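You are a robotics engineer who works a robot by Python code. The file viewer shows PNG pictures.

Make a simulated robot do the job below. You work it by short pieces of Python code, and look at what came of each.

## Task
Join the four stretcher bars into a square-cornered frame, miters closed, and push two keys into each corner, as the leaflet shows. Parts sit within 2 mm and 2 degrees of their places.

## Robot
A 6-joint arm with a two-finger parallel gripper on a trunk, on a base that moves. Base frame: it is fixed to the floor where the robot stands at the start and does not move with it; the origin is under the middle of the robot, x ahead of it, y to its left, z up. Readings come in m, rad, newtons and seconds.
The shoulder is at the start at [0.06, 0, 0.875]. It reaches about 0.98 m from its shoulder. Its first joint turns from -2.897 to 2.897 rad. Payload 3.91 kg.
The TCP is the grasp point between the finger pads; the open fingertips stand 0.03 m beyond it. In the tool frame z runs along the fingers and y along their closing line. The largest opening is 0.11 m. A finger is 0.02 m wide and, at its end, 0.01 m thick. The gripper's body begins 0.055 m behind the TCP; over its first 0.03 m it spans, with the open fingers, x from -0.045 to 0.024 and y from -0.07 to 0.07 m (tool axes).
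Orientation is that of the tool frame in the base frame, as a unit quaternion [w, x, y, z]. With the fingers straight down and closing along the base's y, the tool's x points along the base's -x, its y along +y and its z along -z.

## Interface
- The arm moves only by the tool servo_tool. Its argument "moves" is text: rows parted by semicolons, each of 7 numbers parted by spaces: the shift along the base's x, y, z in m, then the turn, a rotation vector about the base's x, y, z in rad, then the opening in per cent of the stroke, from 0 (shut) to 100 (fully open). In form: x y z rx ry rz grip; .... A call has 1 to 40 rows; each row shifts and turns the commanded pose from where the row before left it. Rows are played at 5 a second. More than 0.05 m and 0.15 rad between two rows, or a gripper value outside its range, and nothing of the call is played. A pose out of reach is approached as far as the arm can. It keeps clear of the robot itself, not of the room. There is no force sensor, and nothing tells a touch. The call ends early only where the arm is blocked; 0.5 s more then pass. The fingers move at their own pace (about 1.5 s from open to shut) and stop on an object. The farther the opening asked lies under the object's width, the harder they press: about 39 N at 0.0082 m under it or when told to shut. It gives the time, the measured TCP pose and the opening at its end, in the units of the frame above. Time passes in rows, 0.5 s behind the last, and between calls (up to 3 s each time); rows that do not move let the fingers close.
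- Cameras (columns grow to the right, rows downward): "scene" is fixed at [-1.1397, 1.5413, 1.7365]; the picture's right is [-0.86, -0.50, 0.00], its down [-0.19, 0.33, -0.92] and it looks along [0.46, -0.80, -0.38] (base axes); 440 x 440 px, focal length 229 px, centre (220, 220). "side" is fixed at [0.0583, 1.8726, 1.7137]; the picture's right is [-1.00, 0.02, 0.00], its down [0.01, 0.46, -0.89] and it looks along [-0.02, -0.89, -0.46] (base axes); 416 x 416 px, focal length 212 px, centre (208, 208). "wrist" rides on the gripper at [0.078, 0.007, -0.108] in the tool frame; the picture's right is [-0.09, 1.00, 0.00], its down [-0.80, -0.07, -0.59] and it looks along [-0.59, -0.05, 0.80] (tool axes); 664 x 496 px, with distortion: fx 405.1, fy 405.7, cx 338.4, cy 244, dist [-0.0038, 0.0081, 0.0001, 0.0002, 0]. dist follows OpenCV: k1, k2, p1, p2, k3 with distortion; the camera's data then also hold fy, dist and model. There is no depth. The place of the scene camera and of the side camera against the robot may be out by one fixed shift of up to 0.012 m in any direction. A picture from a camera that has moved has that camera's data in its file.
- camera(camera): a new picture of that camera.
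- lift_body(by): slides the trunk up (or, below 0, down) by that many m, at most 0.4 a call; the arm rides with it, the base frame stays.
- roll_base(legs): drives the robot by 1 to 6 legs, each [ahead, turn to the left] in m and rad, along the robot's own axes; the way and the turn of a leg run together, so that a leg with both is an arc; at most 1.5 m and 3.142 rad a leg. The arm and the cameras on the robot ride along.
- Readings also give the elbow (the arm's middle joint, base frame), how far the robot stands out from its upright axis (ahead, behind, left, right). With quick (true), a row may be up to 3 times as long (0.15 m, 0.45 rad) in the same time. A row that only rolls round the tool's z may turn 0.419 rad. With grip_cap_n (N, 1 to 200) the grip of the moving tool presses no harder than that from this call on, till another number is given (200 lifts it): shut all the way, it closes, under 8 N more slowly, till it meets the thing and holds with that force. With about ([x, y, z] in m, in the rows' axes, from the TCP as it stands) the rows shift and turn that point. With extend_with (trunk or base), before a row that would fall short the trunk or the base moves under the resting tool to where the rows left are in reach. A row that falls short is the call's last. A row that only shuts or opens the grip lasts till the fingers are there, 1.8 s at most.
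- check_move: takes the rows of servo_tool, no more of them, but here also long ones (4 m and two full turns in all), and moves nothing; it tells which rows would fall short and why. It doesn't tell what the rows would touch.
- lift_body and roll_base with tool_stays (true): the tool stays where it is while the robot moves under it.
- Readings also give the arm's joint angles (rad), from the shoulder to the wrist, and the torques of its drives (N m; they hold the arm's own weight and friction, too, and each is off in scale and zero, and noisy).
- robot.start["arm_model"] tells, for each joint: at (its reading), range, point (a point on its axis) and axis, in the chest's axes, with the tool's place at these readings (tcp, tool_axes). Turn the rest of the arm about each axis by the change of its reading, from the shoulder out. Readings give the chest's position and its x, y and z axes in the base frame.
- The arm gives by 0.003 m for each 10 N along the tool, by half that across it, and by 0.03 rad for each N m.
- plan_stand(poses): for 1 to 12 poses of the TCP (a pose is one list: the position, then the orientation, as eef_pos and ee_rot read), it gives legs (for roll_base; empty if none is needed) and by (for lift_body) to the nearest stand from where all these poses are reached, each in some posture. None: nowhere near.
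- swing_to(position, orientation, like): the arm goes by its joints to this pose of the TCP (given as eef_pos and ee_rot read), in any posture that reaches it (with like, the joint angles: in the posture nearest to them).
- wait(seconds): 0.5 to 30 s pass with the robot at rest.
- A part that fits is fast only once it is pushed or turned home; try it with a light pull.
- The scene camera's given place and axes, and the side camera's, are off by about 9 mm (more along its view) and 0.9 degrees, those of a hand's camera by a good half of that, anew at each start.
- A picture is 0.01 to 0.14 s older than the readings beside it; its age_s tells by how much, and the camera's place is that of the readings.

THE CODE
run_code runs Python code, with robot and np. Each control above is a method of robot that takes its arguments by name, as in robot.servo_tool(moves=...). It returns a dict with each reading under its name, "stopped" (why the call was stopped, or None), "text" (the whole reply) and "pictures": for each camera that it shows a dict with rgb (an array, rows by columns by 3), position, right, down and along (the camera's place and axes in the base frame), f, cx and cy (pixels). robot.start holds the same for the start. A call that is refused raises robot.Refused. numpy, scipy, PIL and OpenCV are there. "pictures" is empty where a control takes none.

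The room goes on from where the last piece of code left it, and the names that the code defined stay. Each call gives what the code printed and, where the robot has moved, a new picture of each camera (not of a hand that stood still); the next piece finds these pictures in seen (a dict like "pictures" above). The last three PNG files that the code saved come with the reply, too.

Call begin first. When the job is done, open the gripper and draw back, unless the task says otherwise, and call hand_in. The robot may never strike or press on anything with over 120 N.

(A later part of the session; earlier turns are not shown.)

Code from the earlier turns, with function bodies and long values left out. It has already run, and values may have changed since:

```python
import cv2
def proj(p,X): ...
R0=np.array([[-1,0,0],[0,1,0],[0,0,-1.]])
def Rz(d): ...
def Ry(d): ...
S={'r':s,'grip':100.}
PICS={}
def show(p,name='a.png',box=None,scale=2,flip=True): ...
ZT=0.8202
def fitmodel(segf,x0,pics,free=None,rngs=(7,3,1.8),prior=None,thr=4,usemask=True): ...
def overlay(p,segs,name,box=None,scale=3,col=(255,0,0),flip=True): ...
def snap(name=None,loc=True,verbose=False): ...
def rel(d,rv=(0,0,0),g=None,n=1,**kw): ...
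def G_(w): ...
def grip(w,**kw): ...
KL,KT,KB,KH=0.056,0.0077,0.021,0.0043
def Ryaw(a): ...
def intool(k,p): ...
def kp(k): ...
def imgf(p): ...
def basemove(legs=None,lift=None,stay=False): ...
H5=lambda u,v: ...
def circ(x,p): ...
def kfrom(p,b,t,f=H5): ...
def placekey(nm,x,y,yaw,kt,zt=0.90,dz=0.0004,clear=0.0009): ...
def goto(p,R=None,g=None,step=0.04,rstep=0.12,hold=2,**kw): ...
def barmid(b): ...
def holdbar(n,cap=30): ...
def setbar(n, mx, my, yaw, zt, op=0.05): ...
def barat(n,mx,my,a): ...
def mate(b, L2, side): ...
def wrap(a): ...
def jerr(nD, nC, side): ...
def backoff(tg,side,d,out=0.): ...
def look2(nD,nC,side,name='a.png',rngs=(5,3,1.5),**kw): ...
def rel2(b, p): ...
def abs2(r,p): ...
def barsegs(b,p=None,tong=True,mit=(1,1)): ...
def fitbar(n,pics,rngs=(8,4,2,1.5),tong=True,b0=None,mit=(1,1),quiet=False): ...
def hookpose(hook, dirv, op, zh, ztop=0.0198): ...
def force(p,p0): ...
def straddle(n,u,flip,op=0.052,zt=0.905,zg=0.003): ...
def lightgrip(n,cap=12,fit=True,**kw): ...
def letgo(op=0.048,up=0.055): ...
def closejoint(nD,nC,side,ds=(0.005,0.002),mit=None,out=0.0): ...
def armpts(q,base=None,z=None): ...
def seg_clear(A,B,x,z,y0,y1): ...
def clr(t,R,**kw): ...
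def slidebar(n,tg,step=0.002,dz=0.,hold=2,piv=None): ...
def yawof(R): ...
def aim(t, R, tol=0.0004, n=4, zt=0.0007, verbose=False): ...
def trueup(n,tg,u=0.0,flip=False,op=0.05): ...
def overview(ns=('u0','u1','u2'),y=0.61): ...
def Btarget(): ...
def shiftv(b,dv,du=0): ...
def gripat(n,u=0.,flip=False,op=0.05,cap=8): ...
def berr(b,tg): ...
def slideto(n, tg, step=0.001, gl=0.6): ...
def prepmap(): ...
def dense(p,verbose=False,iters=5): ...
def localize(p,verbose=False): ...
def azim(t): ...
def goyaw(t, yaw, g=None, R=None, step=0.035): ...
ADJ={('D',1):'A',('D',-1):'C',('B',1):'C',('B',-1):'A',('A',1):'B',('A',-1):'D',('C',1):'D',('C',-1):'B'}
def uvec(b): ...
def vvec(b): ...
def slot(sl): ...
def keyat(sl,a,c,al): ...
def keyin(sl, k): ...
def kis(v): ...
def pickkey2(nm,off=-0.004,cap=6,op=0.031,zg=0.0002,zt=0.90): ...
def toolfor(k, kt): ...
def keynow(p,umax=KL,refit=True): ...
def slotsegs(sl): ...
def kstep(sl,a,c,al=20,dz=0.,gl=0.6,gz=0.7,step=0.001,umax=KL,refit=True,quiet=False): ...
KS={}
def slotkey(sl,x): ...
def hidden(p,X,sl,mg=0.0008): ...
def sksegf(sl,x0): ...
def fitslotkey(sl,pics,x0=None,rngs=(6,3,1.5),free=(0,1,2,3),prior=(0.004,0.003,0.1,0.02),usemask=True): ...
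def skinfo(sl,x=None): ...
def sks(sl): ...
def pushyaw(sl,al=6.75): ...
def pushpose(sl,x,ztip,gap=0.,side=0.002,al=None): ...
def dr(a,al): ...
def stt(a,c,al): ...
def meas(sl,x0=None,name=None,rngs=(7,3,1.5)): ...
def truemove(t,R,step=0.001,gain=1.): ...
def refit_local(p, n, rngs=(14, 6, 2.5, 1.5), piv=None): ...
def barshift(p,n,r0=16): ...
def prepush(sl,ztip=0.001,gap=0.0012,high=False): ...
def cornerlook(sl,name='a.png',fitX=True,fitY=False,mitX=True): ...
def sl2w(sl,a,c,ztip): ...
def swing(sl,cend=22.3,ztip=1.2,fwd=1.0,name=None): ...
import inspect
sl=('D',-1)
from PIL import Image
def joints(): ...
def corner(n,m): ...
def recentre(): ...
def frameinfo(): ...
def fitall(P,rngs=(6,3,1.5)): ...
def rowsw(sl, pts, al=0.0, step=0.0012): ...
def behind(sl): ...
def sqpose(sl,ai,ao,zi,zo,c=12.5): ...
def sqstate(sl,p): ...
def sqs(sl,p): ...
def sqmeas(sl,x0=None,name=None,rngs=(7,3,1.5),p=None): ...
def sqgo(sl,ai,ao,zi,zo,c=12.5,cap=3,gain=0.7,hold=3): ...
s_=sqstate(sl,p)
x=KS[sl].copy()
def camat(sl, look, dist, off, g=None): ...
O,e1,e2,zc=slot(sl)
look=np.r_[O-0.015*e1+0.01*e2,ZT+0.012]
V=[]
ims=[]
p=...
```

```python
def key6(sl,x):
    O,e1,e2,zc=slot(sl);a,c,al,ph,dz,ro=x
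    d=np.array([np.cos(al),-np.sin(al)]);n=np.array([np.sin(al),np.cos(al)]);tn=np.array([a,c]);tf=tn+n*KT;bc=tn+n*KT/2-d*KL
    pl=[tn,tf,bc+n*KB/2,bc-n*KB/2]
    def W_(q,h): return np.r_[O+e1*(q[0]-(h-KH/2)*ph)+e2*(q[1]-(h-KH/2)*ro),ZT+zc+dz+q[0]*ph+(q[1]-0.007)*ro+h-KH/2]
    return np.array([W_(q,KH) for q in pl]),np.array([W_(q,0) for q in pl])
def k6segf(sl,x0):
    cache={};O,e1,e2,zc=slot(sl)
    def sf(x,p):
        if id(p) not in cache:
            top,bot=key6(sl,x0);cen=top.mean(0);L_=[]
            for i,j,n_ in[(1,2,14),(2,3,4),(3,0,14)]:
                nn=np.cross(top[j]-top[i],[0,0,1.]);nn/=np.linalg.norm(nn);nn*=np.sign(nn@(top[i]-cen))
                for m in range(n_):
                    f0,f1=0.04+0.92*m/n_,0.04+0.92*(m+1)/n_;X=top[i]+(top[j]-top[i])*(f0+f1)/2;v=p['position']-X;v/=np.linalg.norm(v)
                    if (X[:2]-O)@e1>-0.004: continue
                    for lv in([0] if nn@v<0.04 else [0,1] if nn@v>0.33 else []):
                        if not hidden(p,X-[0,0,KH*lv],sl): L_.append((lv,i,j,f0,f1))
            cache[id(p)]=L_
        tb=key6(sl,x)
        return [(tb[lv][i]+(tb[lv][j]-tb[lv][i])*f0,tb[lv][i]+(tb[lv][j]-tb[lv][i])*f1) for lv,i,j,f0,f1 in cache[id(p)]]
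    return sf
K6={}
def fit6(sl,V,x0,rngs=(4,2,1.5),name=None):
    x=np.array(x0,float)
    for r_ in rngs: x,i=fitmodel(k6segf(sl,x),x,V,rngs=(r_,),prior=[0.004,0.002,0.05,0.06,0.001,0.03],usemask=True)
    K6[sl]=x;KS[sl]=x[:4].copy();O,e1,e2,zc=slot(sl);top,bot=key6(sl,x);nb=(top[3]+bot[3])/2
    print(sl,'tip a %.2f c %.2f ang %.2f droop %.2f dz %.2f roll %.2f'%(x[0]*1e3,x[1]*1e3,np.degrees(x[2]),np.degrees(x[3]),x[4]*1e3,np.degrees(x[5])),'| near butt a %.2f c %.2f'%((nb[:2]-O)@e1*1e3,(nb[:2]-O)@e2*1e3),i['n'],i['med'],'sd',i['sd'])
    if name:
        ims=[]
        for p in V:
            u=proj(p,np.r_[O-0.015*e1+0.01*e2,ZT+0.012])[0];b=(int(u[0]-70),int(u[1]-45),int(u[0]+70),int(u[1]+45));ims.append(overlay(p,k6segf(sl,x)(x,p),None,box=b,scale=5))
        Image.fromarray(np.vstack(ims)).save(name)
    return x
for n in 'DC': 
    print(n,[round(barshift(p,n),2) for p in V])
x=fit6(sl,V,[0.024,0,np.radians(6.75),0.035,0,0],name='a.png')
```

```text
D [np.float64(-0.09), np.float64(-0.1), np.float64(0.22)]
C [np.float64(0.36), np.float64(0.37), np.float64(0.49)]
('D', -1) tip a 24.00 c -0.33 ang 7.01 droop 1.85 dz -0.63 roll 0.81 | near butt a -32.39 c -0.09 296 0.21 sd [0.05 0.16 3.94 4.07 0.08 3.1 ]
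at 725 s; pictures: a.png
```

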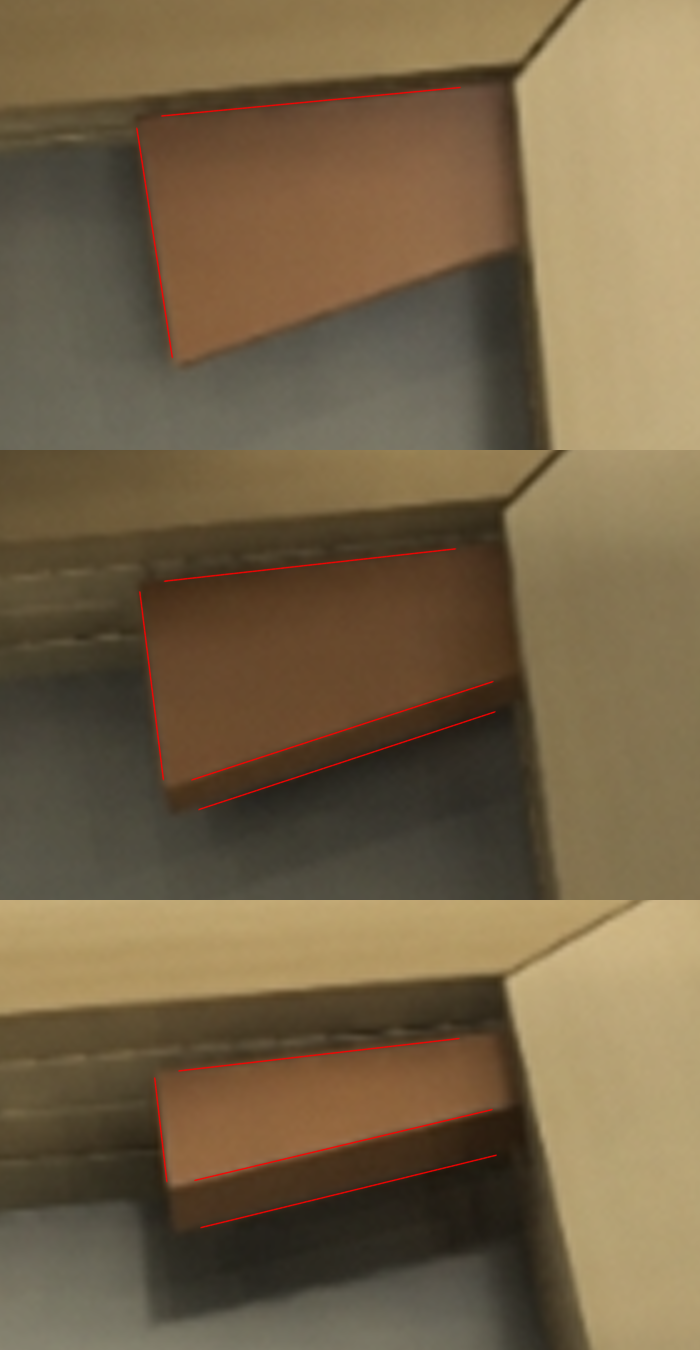

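```python
from scipy.ndimage import map_coordinates
def rect(p,org,ux,uy,w,h,z,res=0.00005):
    X=np.arange(-w/2,w/2,res);Y=np.arange(-h/2,h/2,res);G=np.array(org[:2])[None,None]+X[None,:,None]*ux[None,None]+Y[:,None,None]*uy[None,None]
    uv=proj(p,np.c_[G.reshape(-1,2),np.full(G.shape[0]*G.shape[1],z)]).reshape(len(Y),len(X),2).astype(np.float32)
    return cv2.remap(p['rgb'],uv[...,0],uv[...,1],cv2.INTER_CUBIC)
def miterview(sl,dist=0.165,off=10):
    O,e1,e2,zc=slot(sl);m=np.r_[O+0.019*(e1-e2),ZT+0.0198];dg=(e1-e2)/np.sqrt(2);dg=dg*np.sign(dg[0])
    yaw=np.arctan2(dg[1],dg[0]);R=Rz(np.degrees(yaw))@Ry(22-off)@R0;v=np.r_[-dg*np.sin(np.radians(off)),np.cos(np.radians(off))]
    t=m+v*dist-R@np.array([0.078,0.007,-0.108]);assert (t+R[:,2]*0.03)[2]-ZT>0.03
    goto([S['cp'][0],S['cp'][1],max(S['cp'][2],0.905)],hold=0);goyaw([t[0],t[1],max(t[2],0.905)],yaw,g=G_(0.09),R=R);goto(t);return snap()
def mitergap(sl,p):
    O,e1,e2,zc=slot(sl);dg=(e1-e2)/np.sqrt(2);nn=(e1+e2)/np.sqrt(2);out=[]
    for f in(0.008,0.019,0.030):
        im=rect(p,O+f*(e1-e2),nn,dg,0.008,0.012,ZT+0.0198).astype(float).mean(2)**2.2;pr=im.mean(0);n=len(pr);i0=pr.argmin();x=np.arange(n)
        L=pr[max(0,i0-50):max(1,i0-32)].mean();R_=pr[min(n-1,i0+32):i0+50].mean();base=np.interp(x,[i0-10,i0+10],[L,R_]);w=np.abs(x-i0)<32
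        out.append(((1-pr/base)[w].sum()*0.05))
    return np.round(out,2)
CS=[('D',-1),('B',1),('B',-1),('D',1)]
MV={};ims=[]
for c_ in CS:
    p=MV[c_]=miterview(c_);O,e1,e2,zc=slot(c_);print(c_,ADJ[c_],mitergap(c_,p),p['nm'],round(barshift(p,c_[0]),2),round(barshift(p,ADJ[c_]),2))
    ims.append(rect(p,O+0.017*(e1-e2),e1,e2,0.05,0.05,ZT+0.0198,res=0.00007))
Image.fromarray(np.vstack([np.hstack(ims[:2]),np.hstack(ims[2:])])).save('a.png')
```

```text
('D', -1) C [0.75 0.76 0.64] 22 -0.06 0.42
('B', 1) C [0.52 0.35 0.38] 30 -0.07 0.11
('B', -1) A [0.5  0.34 0.43] 18 -0.0 0.13
('D', 1) A [0.63 0.65 0.6 ] 8 0.64 0.25
at 743 s; pictures: scene, wrist, side, a.png
```

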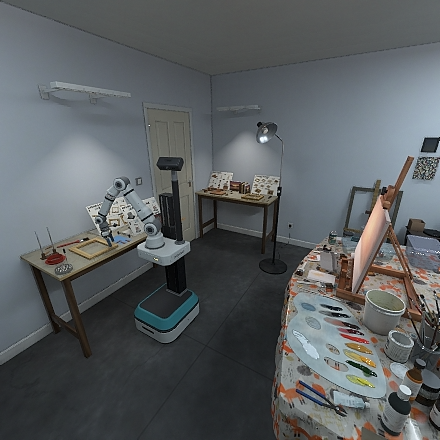

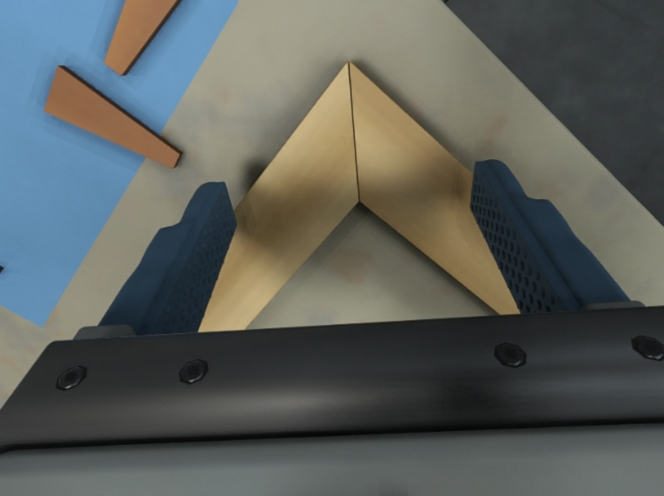

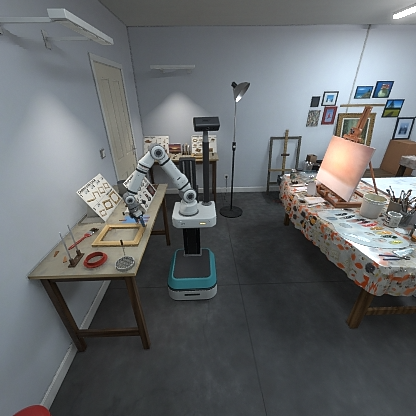

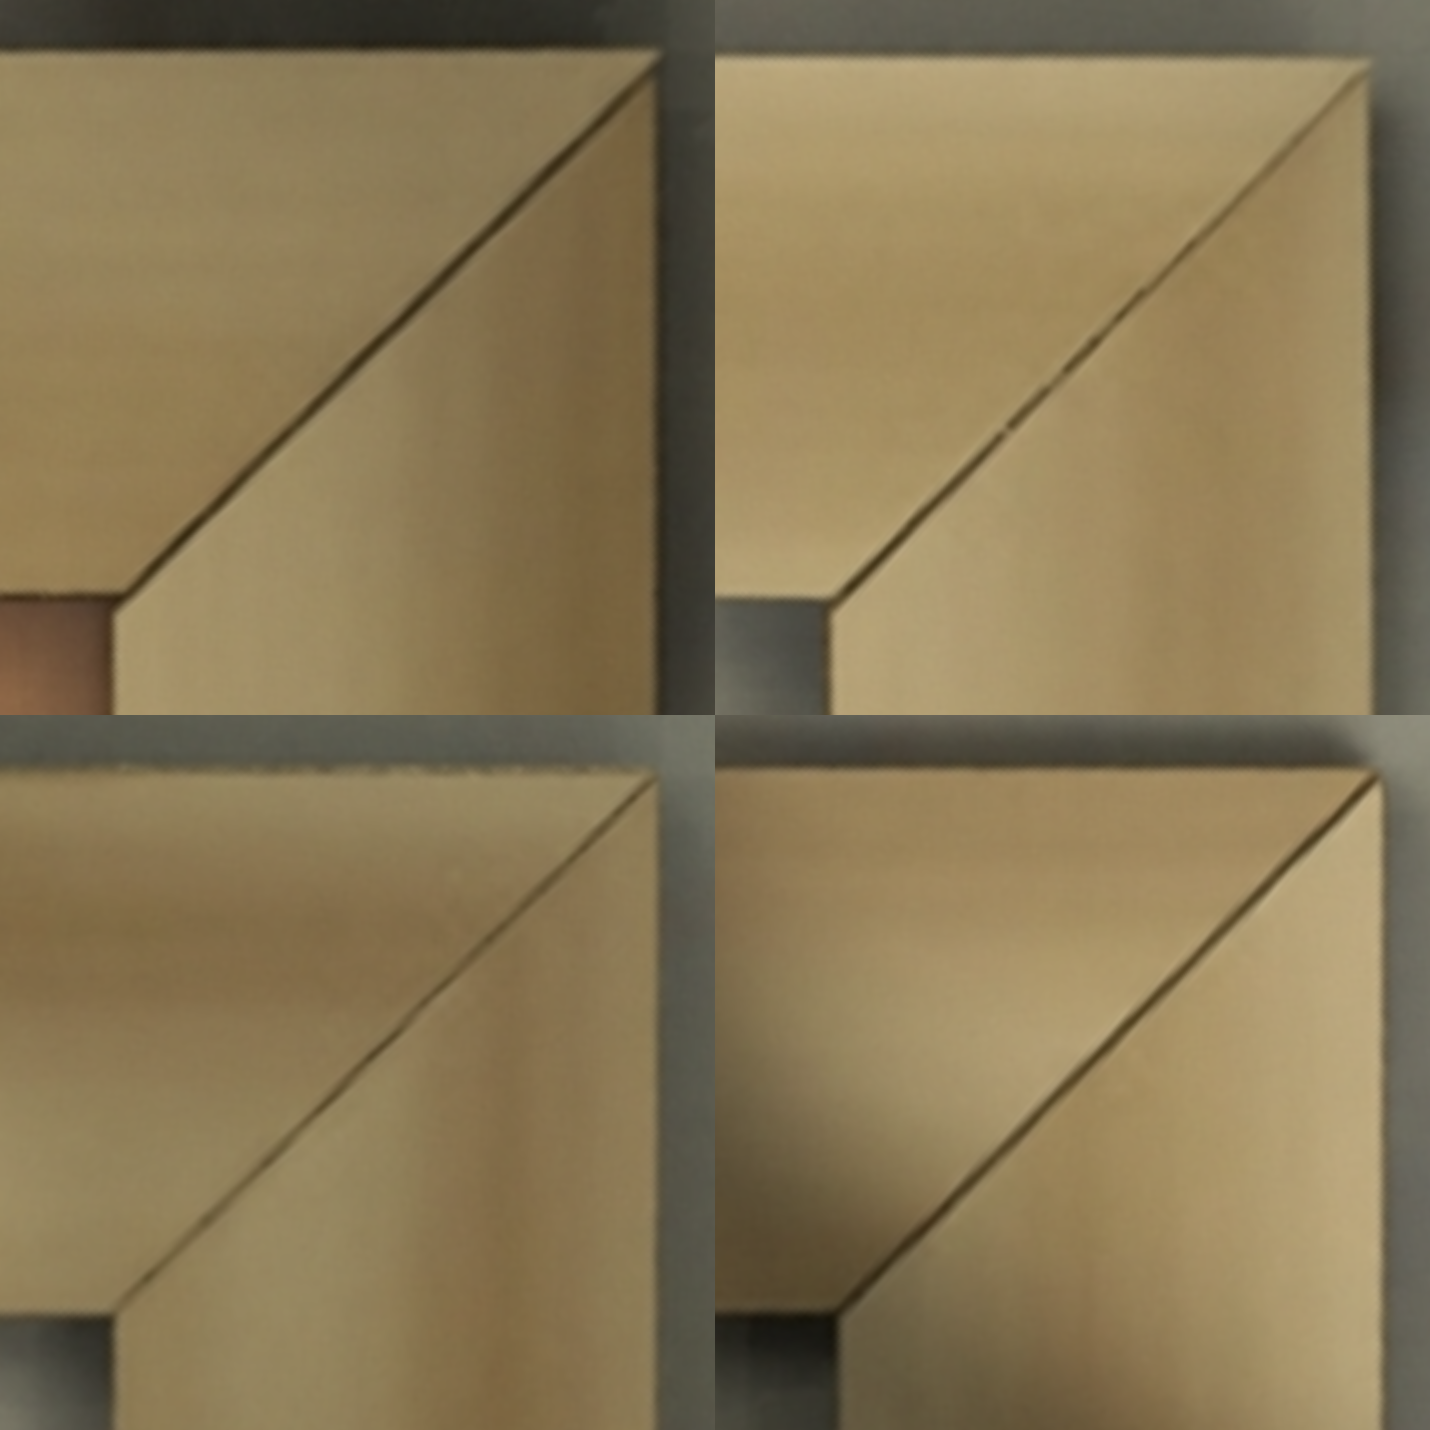

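```python
def sqenter(sl,ai,ao,zi,zo,c=12.5):
    t,R,op=sqpose(sl,ai,ao,zi,zo,c)
    goto([S['cp'][0],S['cp'][1],max(S['cp'][2],0.89)],hold=0)
    goyaw(np.r_[t[:2],0.885],yawof(R),g=G_(op+0.0003),R=R);p=snap();bb=S['cp']-p['t']
    goto(t+bb+[0,0,0.0015],step=0.008);return aim(t,R,tol=0.0007,zt=0.0006,n=3)
p=sqenter(sl,-37,42.7,6.0,7.0);print(sqs(sl,p))
sqgo(sl,-33.2,38.8,6.0,7.0);p=snap();print(sqs(sl,p),mitergap(sl,p),barshift(p,'D'))
sqgo(sl,-30.3,38.3,7.4,7.0,hold=6);p=snap();print(sqs(sl,p),mitergap(sl,p),barshift(p,'D'))
x=KS[sl].copy();x[0]=(56.3+sqstate(sl,p)[0])/1e3;p=sqmeas(sl,x,'a.png',rngs=(3,1.5),p=p)
```

```text
inner a -37.5 c 11.7 z 6.7 | outer a 42.6 c 11.8 z 7.8 | op 80.1
inner a -34.0 c 13.2 z 6.0 | outer a 38.9 c 13.3 z 7.0 | op 73.0 [0.83 0.69 0.62] 0.055869474347999395
inner a -30.6 c 12.3 z 6.1 | outer a 38.5 c 12.3 z 5.7 | op 69.1 [0.99 0.88 0.82] 0.31570953388703404
inner a -30.6 c 12.3 z 6.1 | outer a 38.5 c 12.3 z 5.7 | op 69.1 | X 0.32 Y nan 
     tip a 25.8 c -0.2 ang 7.4 droop 1.9 | near butt a -30.7 c 0.5 z 11.1 far a -27.9 c 21.3 50 0.31 | depth in bar 25.5
at 752 s; pictures: scene, wrist, side, a.png
```

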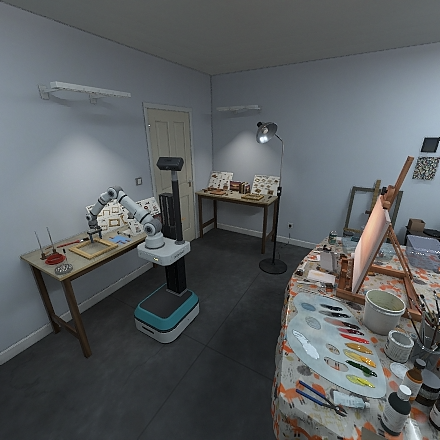

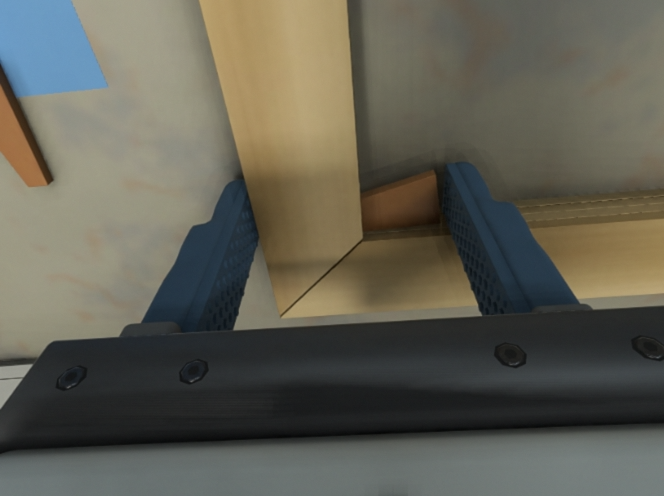

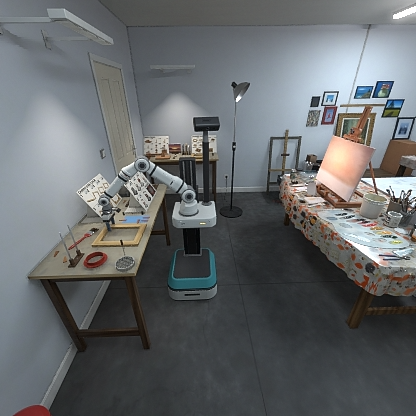

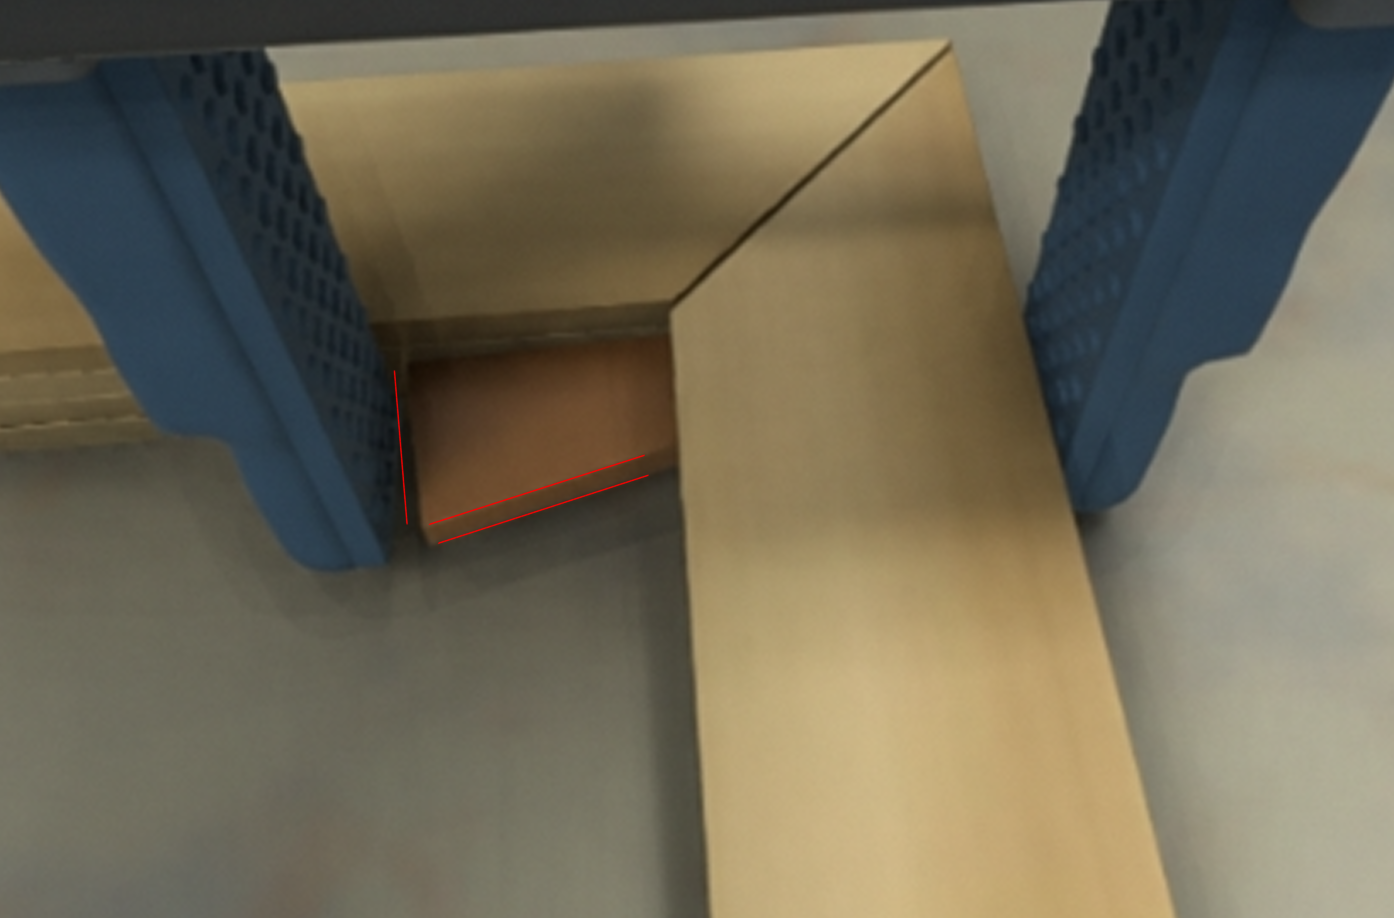

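```python
def inspectkey(sl,x0,name='a.png',views=((8,0.18),(35,0.18),(62,0.185))):
    O,e1,e2,zc=slot(sl);look=np.r_[O-0.015*e1+0.01*e2,ZT+0.012];V=[]
    goto([S['cp'][0],S['cp'][1],max(S['cp'][2],0.89)],step=0.012,hold=0)
    for k,(off,d) in enumerate(views):
        t,R=camat(sl,look,d,off);assert (t+R[:,2]*0.03)[2]-ZT>0.033
        if k==0: goyaw(t,np.arctan2(-e2[1],-e2[0]),g=100,R=R)
        else: goto(t,R,g=100,step=0.02)
        V.append(snap())
    print('X',[round(barshift(p,sl[0]),2) for p in V],'Y',[round(barshift(p,ADJ[sl]),2) for p in V],'gap',mitergap(sl,V[0]),[p['nm'] for p in V])
    fit6(sl,V,x0,rngs=(6,3,1.5),name=name);return V
print('earlier gap',mitergap(sl,V[0]))
grip(0.080,grip_cap_n=20);rel((0,0,0.035),n=3)
V=inspectkey(sl,[0.027,0,np.radians(6.75),0.03,-0.0005,0])
```

```text
earlier gap [0.75 0.72 0.61]
X [np.float64(0.15), np.float64(0.23), np.float64(0.42)] Y [np.float64(0.36), np.float64(0.41), np.float64(0.49)] gap [0.93 0.91 0.81] [57, 94, 43]
('D', -1) tip a 27.00 c -0.60 ang 7.89 droop 1.76 dz -0.58 roll 0.91 | near butt a -29.38 c 0.50 269 0.13 sd [0.05 0.15 3.41 5.23 0.09 3.14]
at 758 s; pictures: scene, wrist, side, a.png
```

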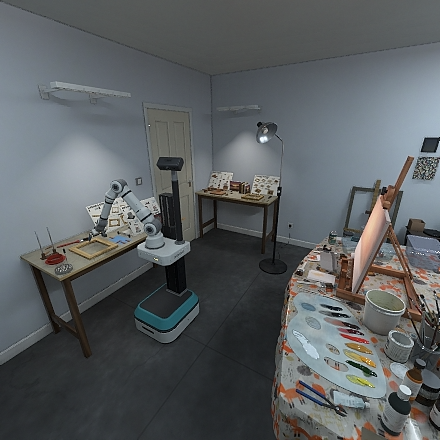

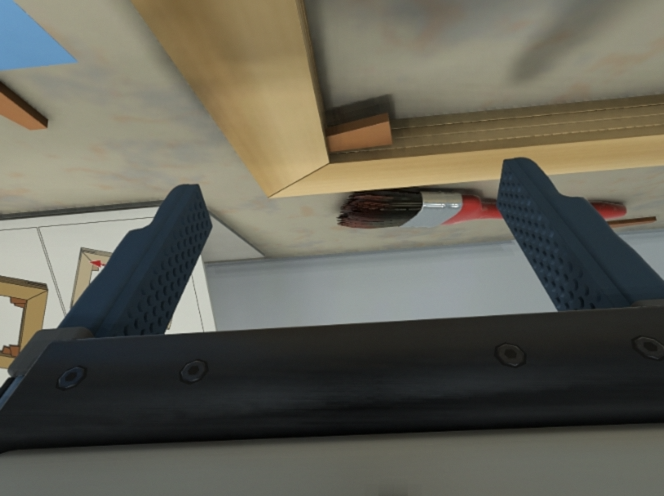

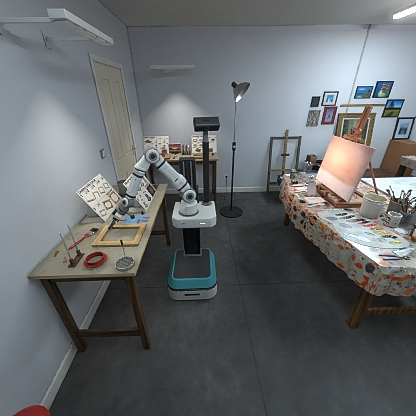

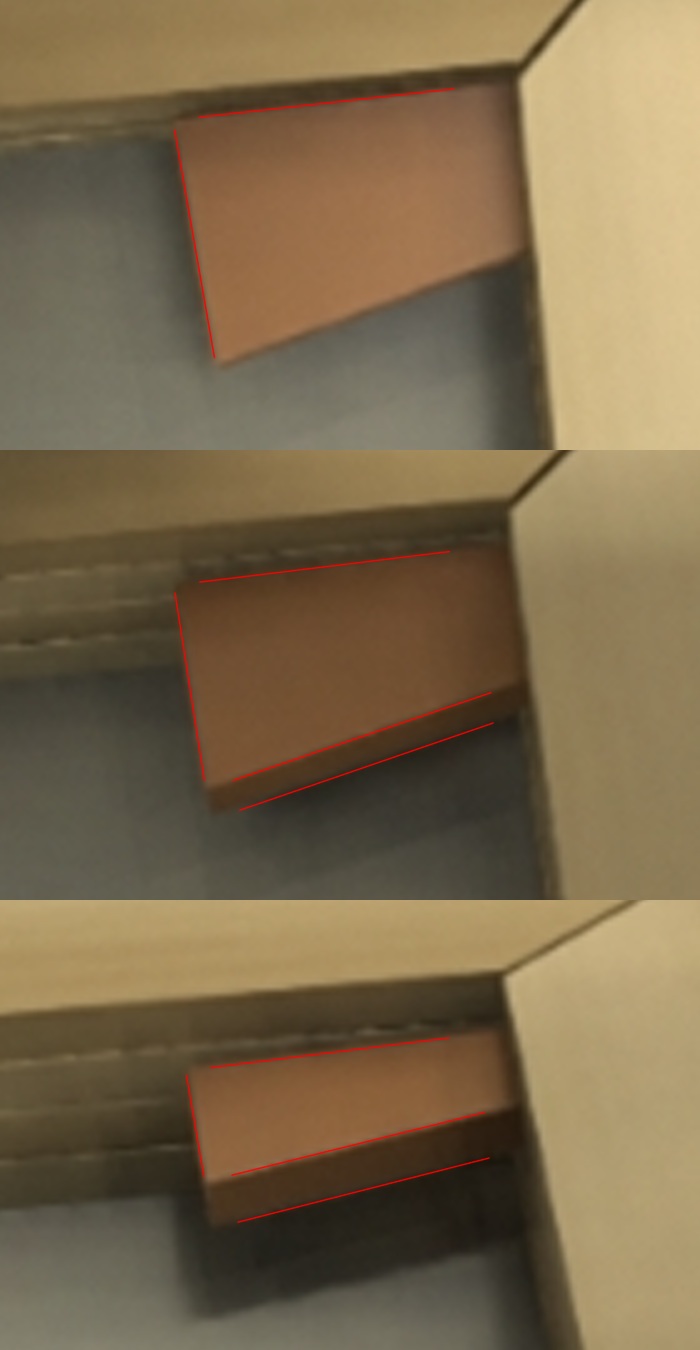

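```python
print({k:(v['position'].round(2).tolist(),v['along'].round(2).tolist()) for k,v in PICS.items()})
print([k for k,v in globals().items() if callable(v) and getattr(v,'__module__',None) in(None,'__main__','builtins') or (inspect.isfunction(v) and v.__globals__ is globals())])
import os;print(os.getcwd(),os.listdir('.'))
```

```text
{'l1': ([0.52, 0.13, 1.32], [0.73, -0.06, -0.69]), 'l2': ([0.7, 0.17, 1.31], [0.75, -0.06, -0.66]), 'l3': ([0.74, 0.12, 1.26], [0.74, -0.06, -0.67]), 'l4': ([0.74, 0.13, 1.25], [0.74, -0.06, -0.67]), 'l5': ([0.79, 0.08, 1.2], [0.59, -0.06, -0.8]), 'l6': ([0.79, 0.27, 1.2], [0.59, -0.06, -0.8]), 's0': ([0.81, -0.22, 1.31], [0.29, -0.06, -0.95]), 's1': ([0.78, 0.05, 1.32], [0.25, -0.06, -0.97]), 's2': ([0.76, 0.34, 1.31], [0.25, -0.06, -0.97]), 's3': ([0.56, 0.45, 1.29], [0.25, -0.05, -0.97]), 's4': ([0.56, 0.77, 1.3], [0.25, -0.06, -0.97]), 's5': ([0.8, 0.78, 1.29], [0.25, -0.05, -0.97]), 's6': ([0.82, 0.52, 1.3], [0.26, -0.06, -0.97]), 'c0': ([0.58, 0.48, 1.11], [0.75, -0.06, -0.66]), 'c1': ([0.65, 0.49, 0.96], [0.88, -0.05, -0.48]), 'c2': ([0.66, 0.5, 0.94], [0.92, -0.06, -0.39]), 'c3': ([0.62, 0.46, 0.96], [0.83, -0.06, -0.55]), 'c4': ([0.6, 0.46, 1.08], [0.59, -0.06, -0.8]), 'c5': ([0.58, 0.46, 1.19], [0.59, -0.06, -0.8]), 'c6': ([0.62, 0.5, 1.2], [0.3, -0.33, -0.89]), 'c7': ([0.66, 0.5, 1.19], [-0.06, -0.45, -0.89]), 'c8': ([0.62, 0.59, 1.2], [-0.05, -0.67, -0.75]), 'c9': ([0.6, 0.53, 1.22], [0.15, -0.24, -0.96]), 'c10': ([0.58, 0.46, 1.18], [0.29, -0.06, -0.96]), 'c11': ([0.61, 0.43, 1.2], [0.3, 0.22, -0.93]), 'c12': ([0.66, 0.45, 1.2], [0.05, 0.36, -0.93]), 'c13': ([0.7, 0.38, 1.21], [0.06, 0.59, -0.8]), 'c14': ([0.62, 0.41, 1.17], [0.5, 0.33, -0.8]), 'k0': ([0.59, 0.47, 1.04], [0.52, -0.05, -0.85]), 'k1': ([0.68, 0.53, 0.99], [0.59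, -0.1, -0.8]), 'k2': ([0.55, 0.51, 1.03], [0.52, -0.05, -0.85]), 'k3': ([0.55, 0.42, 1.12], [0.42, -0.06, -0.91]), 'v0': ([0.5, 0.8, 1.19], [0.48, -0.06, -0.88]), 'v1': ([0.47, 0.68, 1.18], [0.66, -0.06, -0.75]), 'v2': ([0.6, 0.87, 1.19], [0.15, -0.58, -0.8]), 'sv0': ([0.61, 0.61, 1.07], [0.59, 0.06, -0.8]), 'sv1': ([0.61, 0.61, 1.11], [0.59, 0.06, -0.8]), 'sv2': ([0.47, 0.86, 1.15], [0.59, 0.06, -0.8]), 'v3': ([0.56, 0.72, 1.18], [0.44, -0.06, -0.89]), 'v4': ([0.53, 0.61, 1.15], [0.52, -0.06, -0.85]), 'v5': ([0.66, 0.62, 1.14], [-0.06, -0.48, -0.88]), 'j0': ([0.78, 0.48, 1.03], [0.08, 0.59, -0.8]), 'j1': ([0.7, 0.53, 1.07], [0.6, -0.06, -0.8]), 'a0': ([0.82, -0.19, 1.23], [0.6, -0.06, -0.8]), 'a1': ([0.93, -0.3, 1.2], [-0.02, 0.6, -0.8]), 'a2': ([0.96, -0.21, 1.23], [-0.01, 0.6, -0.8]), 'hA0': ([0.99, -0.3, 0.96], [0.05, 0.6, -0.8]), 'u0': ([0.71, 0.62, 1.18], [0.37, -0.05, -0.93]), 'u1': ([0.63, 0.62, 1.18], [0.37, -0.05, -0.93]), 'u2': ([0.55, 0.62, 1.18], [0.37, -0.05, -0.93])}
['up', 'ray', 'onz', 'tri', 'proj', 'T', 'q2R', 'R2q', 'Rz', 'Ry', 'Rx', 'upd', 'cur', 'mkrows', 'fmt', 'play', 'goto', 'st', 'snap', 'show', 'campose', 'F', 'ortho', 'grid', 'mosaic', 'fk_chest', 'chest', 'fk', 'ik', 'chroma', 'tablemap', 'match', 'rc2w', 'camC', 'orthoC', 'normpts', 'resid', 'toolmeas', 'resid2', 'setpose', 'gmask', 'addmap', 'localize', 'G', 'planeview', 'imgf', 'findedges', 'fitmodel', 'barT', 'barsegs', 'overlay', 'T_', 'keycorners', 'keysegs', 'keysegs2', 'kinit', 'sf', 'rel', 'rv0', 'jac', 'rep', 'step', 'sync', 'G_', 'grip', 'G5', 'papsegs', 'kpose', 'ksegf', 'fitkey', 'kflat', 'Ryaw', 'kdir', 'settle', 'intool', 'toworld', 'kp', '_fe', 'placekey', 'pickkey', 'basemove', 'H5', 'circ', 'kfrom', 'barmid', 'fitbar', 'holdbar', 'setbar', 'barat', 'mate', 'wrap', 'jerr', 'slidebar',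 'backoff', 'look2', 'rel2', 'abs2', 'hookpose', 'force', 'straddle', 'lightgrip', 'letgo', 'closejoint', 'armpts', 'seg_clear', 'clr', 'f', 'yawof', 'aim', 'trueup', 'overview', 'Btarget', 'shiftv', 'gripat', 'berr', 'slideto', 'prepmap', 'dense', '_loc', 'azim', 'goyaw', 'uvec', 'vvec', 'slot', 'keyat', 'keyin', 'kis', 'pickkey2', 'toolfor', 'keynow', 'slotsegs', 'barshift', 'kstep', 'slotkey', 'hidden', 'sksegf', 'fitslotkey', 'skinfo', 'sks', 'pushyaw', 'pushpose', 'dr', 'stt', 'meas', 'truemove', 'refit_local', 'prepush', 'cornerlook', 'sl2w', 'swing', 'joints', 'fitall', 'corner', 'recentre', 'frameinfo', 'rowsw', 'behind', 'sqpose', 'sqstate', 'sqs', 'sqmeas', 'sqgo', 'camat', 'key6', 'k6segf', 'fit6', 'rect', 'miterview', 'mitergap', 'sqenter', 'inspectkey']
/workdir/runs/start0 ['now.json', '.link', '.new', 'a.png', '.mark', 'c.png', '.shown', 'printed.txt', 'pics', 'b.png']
at 758 s; pictures: none, as the robot has not moved
```

```python
show(PICS['l3'],'a.png',box=(0,0,664,345),scale=2.2);show(PICS['l5'],'b.png',box=(0,0,664,345),scale=2.2);show(PICS['l6'],'c.png',box=(0,0,664,345),scale=2.2)
```

```text
at 758 s; pictures: a.png, b.png, c.png
```

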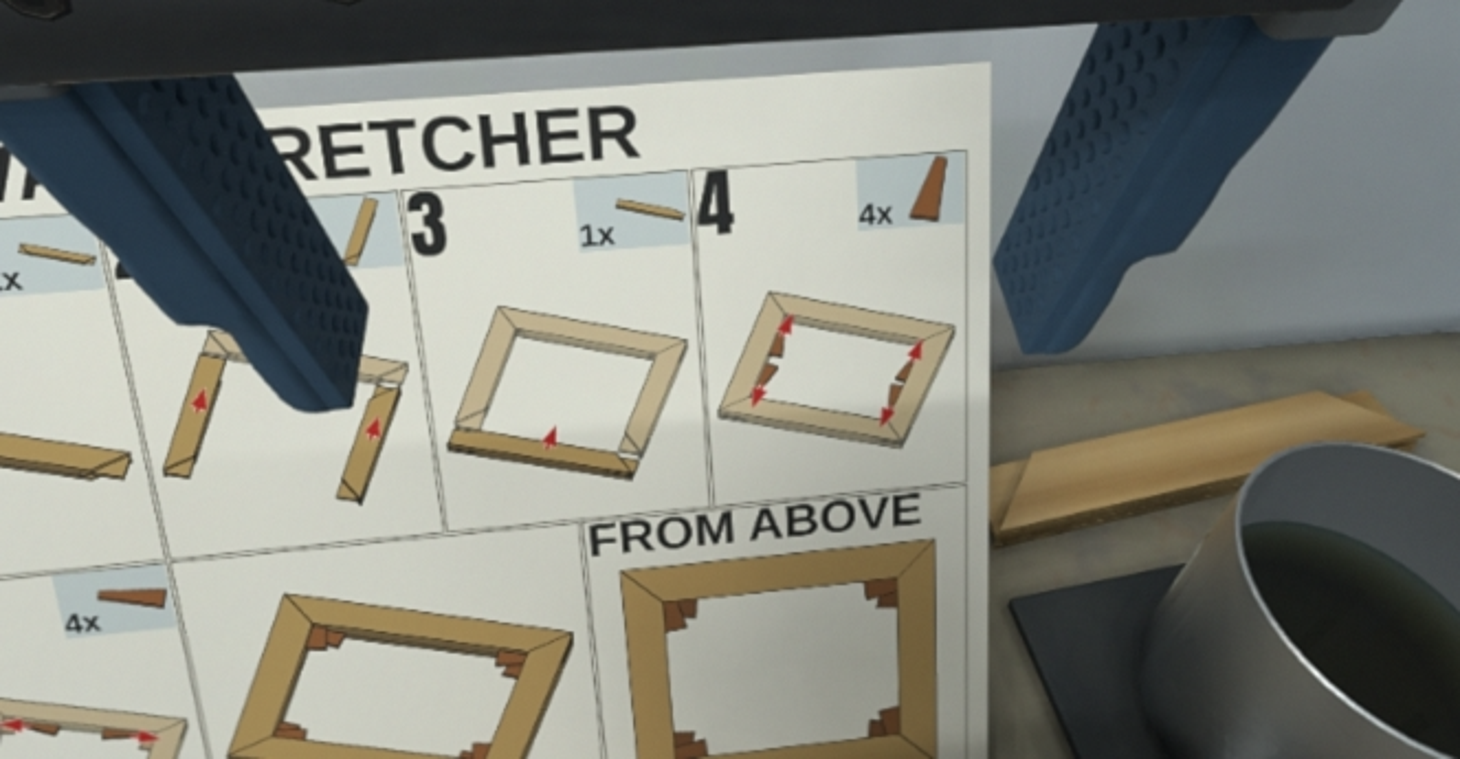

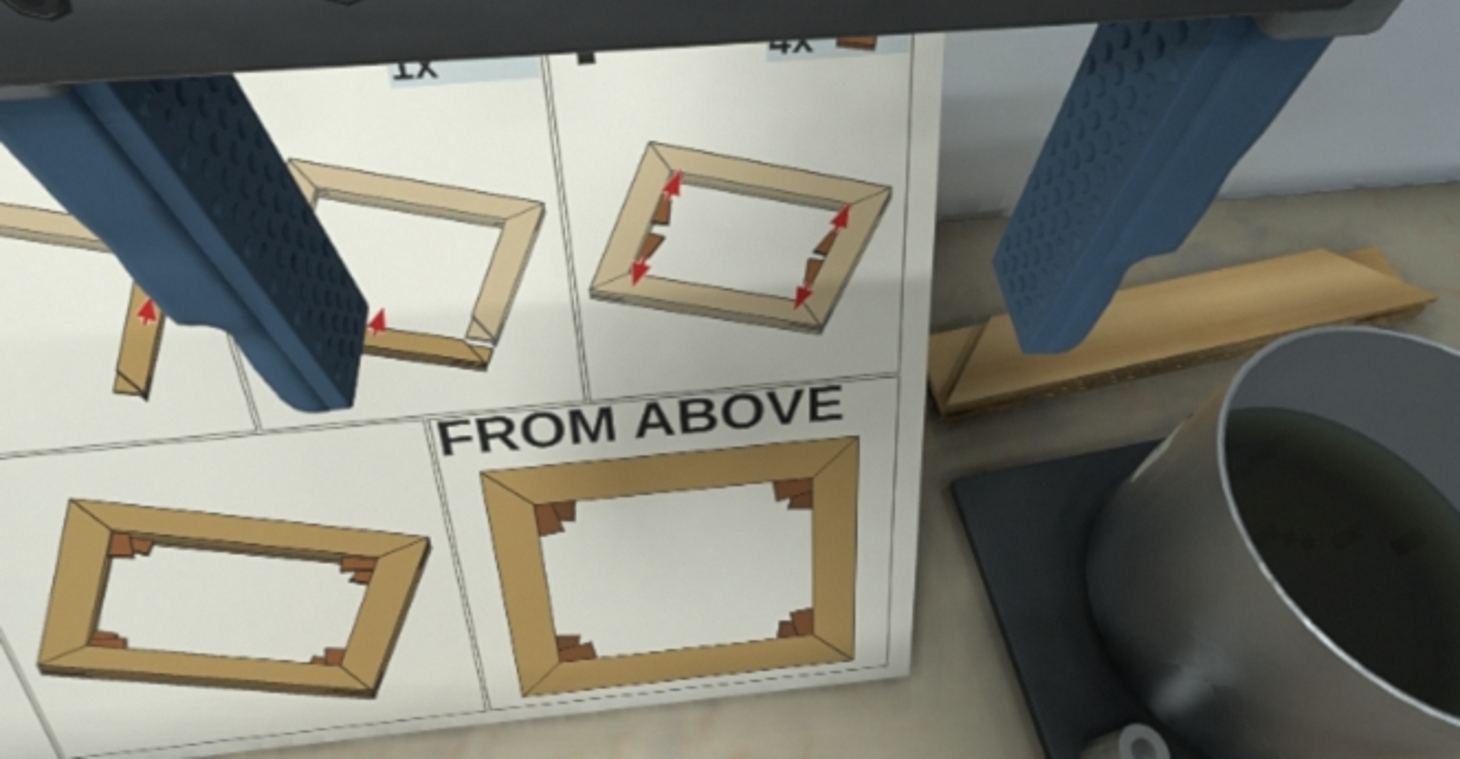

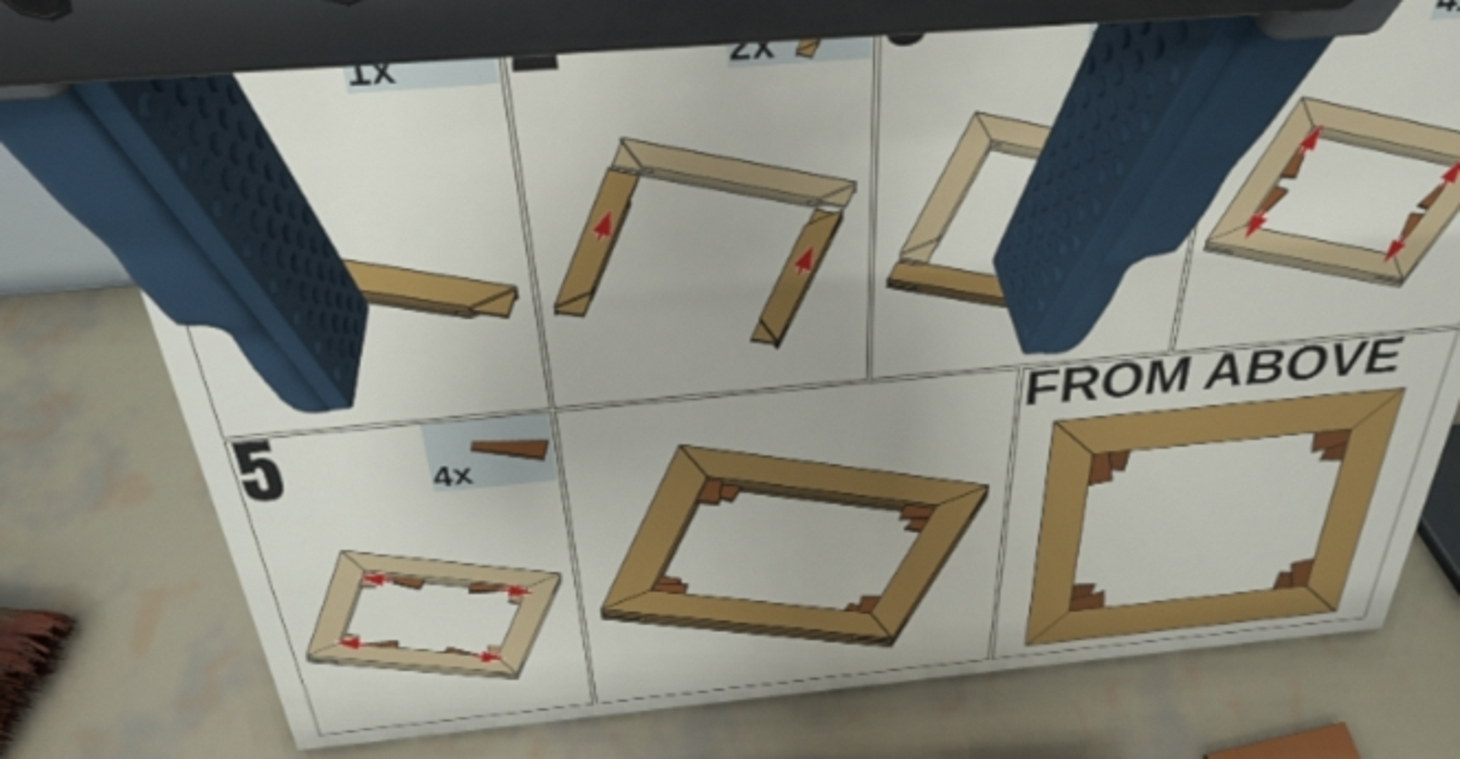

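```python
def unflip(x,y,s=2.2,H=345): return np.array([664-x/s-0.5,H-y/s-0.5])
def leafrect(p,cs,res=0.25,LX=305.,LY=253.):
    src=np.array(cs,np.float32);dst=np.array([[0,0],[LX,0],[LX,LY],[0,LY]],np.float32)
    Hm=cv2.getPerspectiveTransform((dst+10)/res,src)
    return cv2.warpPerspective(p['rgb'],Hm,(int((LX+20)/res),int((LY+20)/res)),flags=cv2.INTER_CUBIC|cv2.WARP_INVERSE_MAP)
i5=leafrect(PICS['l5'],[unflip(481,472),unflip(859,436),unflip(854,659),unflip(523,696)])
i6=leafrect(PICS['l6'],[unflip(1055,422),unflip(1406,388),unflip(1335,609),unflip(1027,645)])
Image.fromarray(i5).save('a.png');Image.fromarray(i6).save('b.png')
```

```text
at 758 s; pictures: a.png, b.png
```

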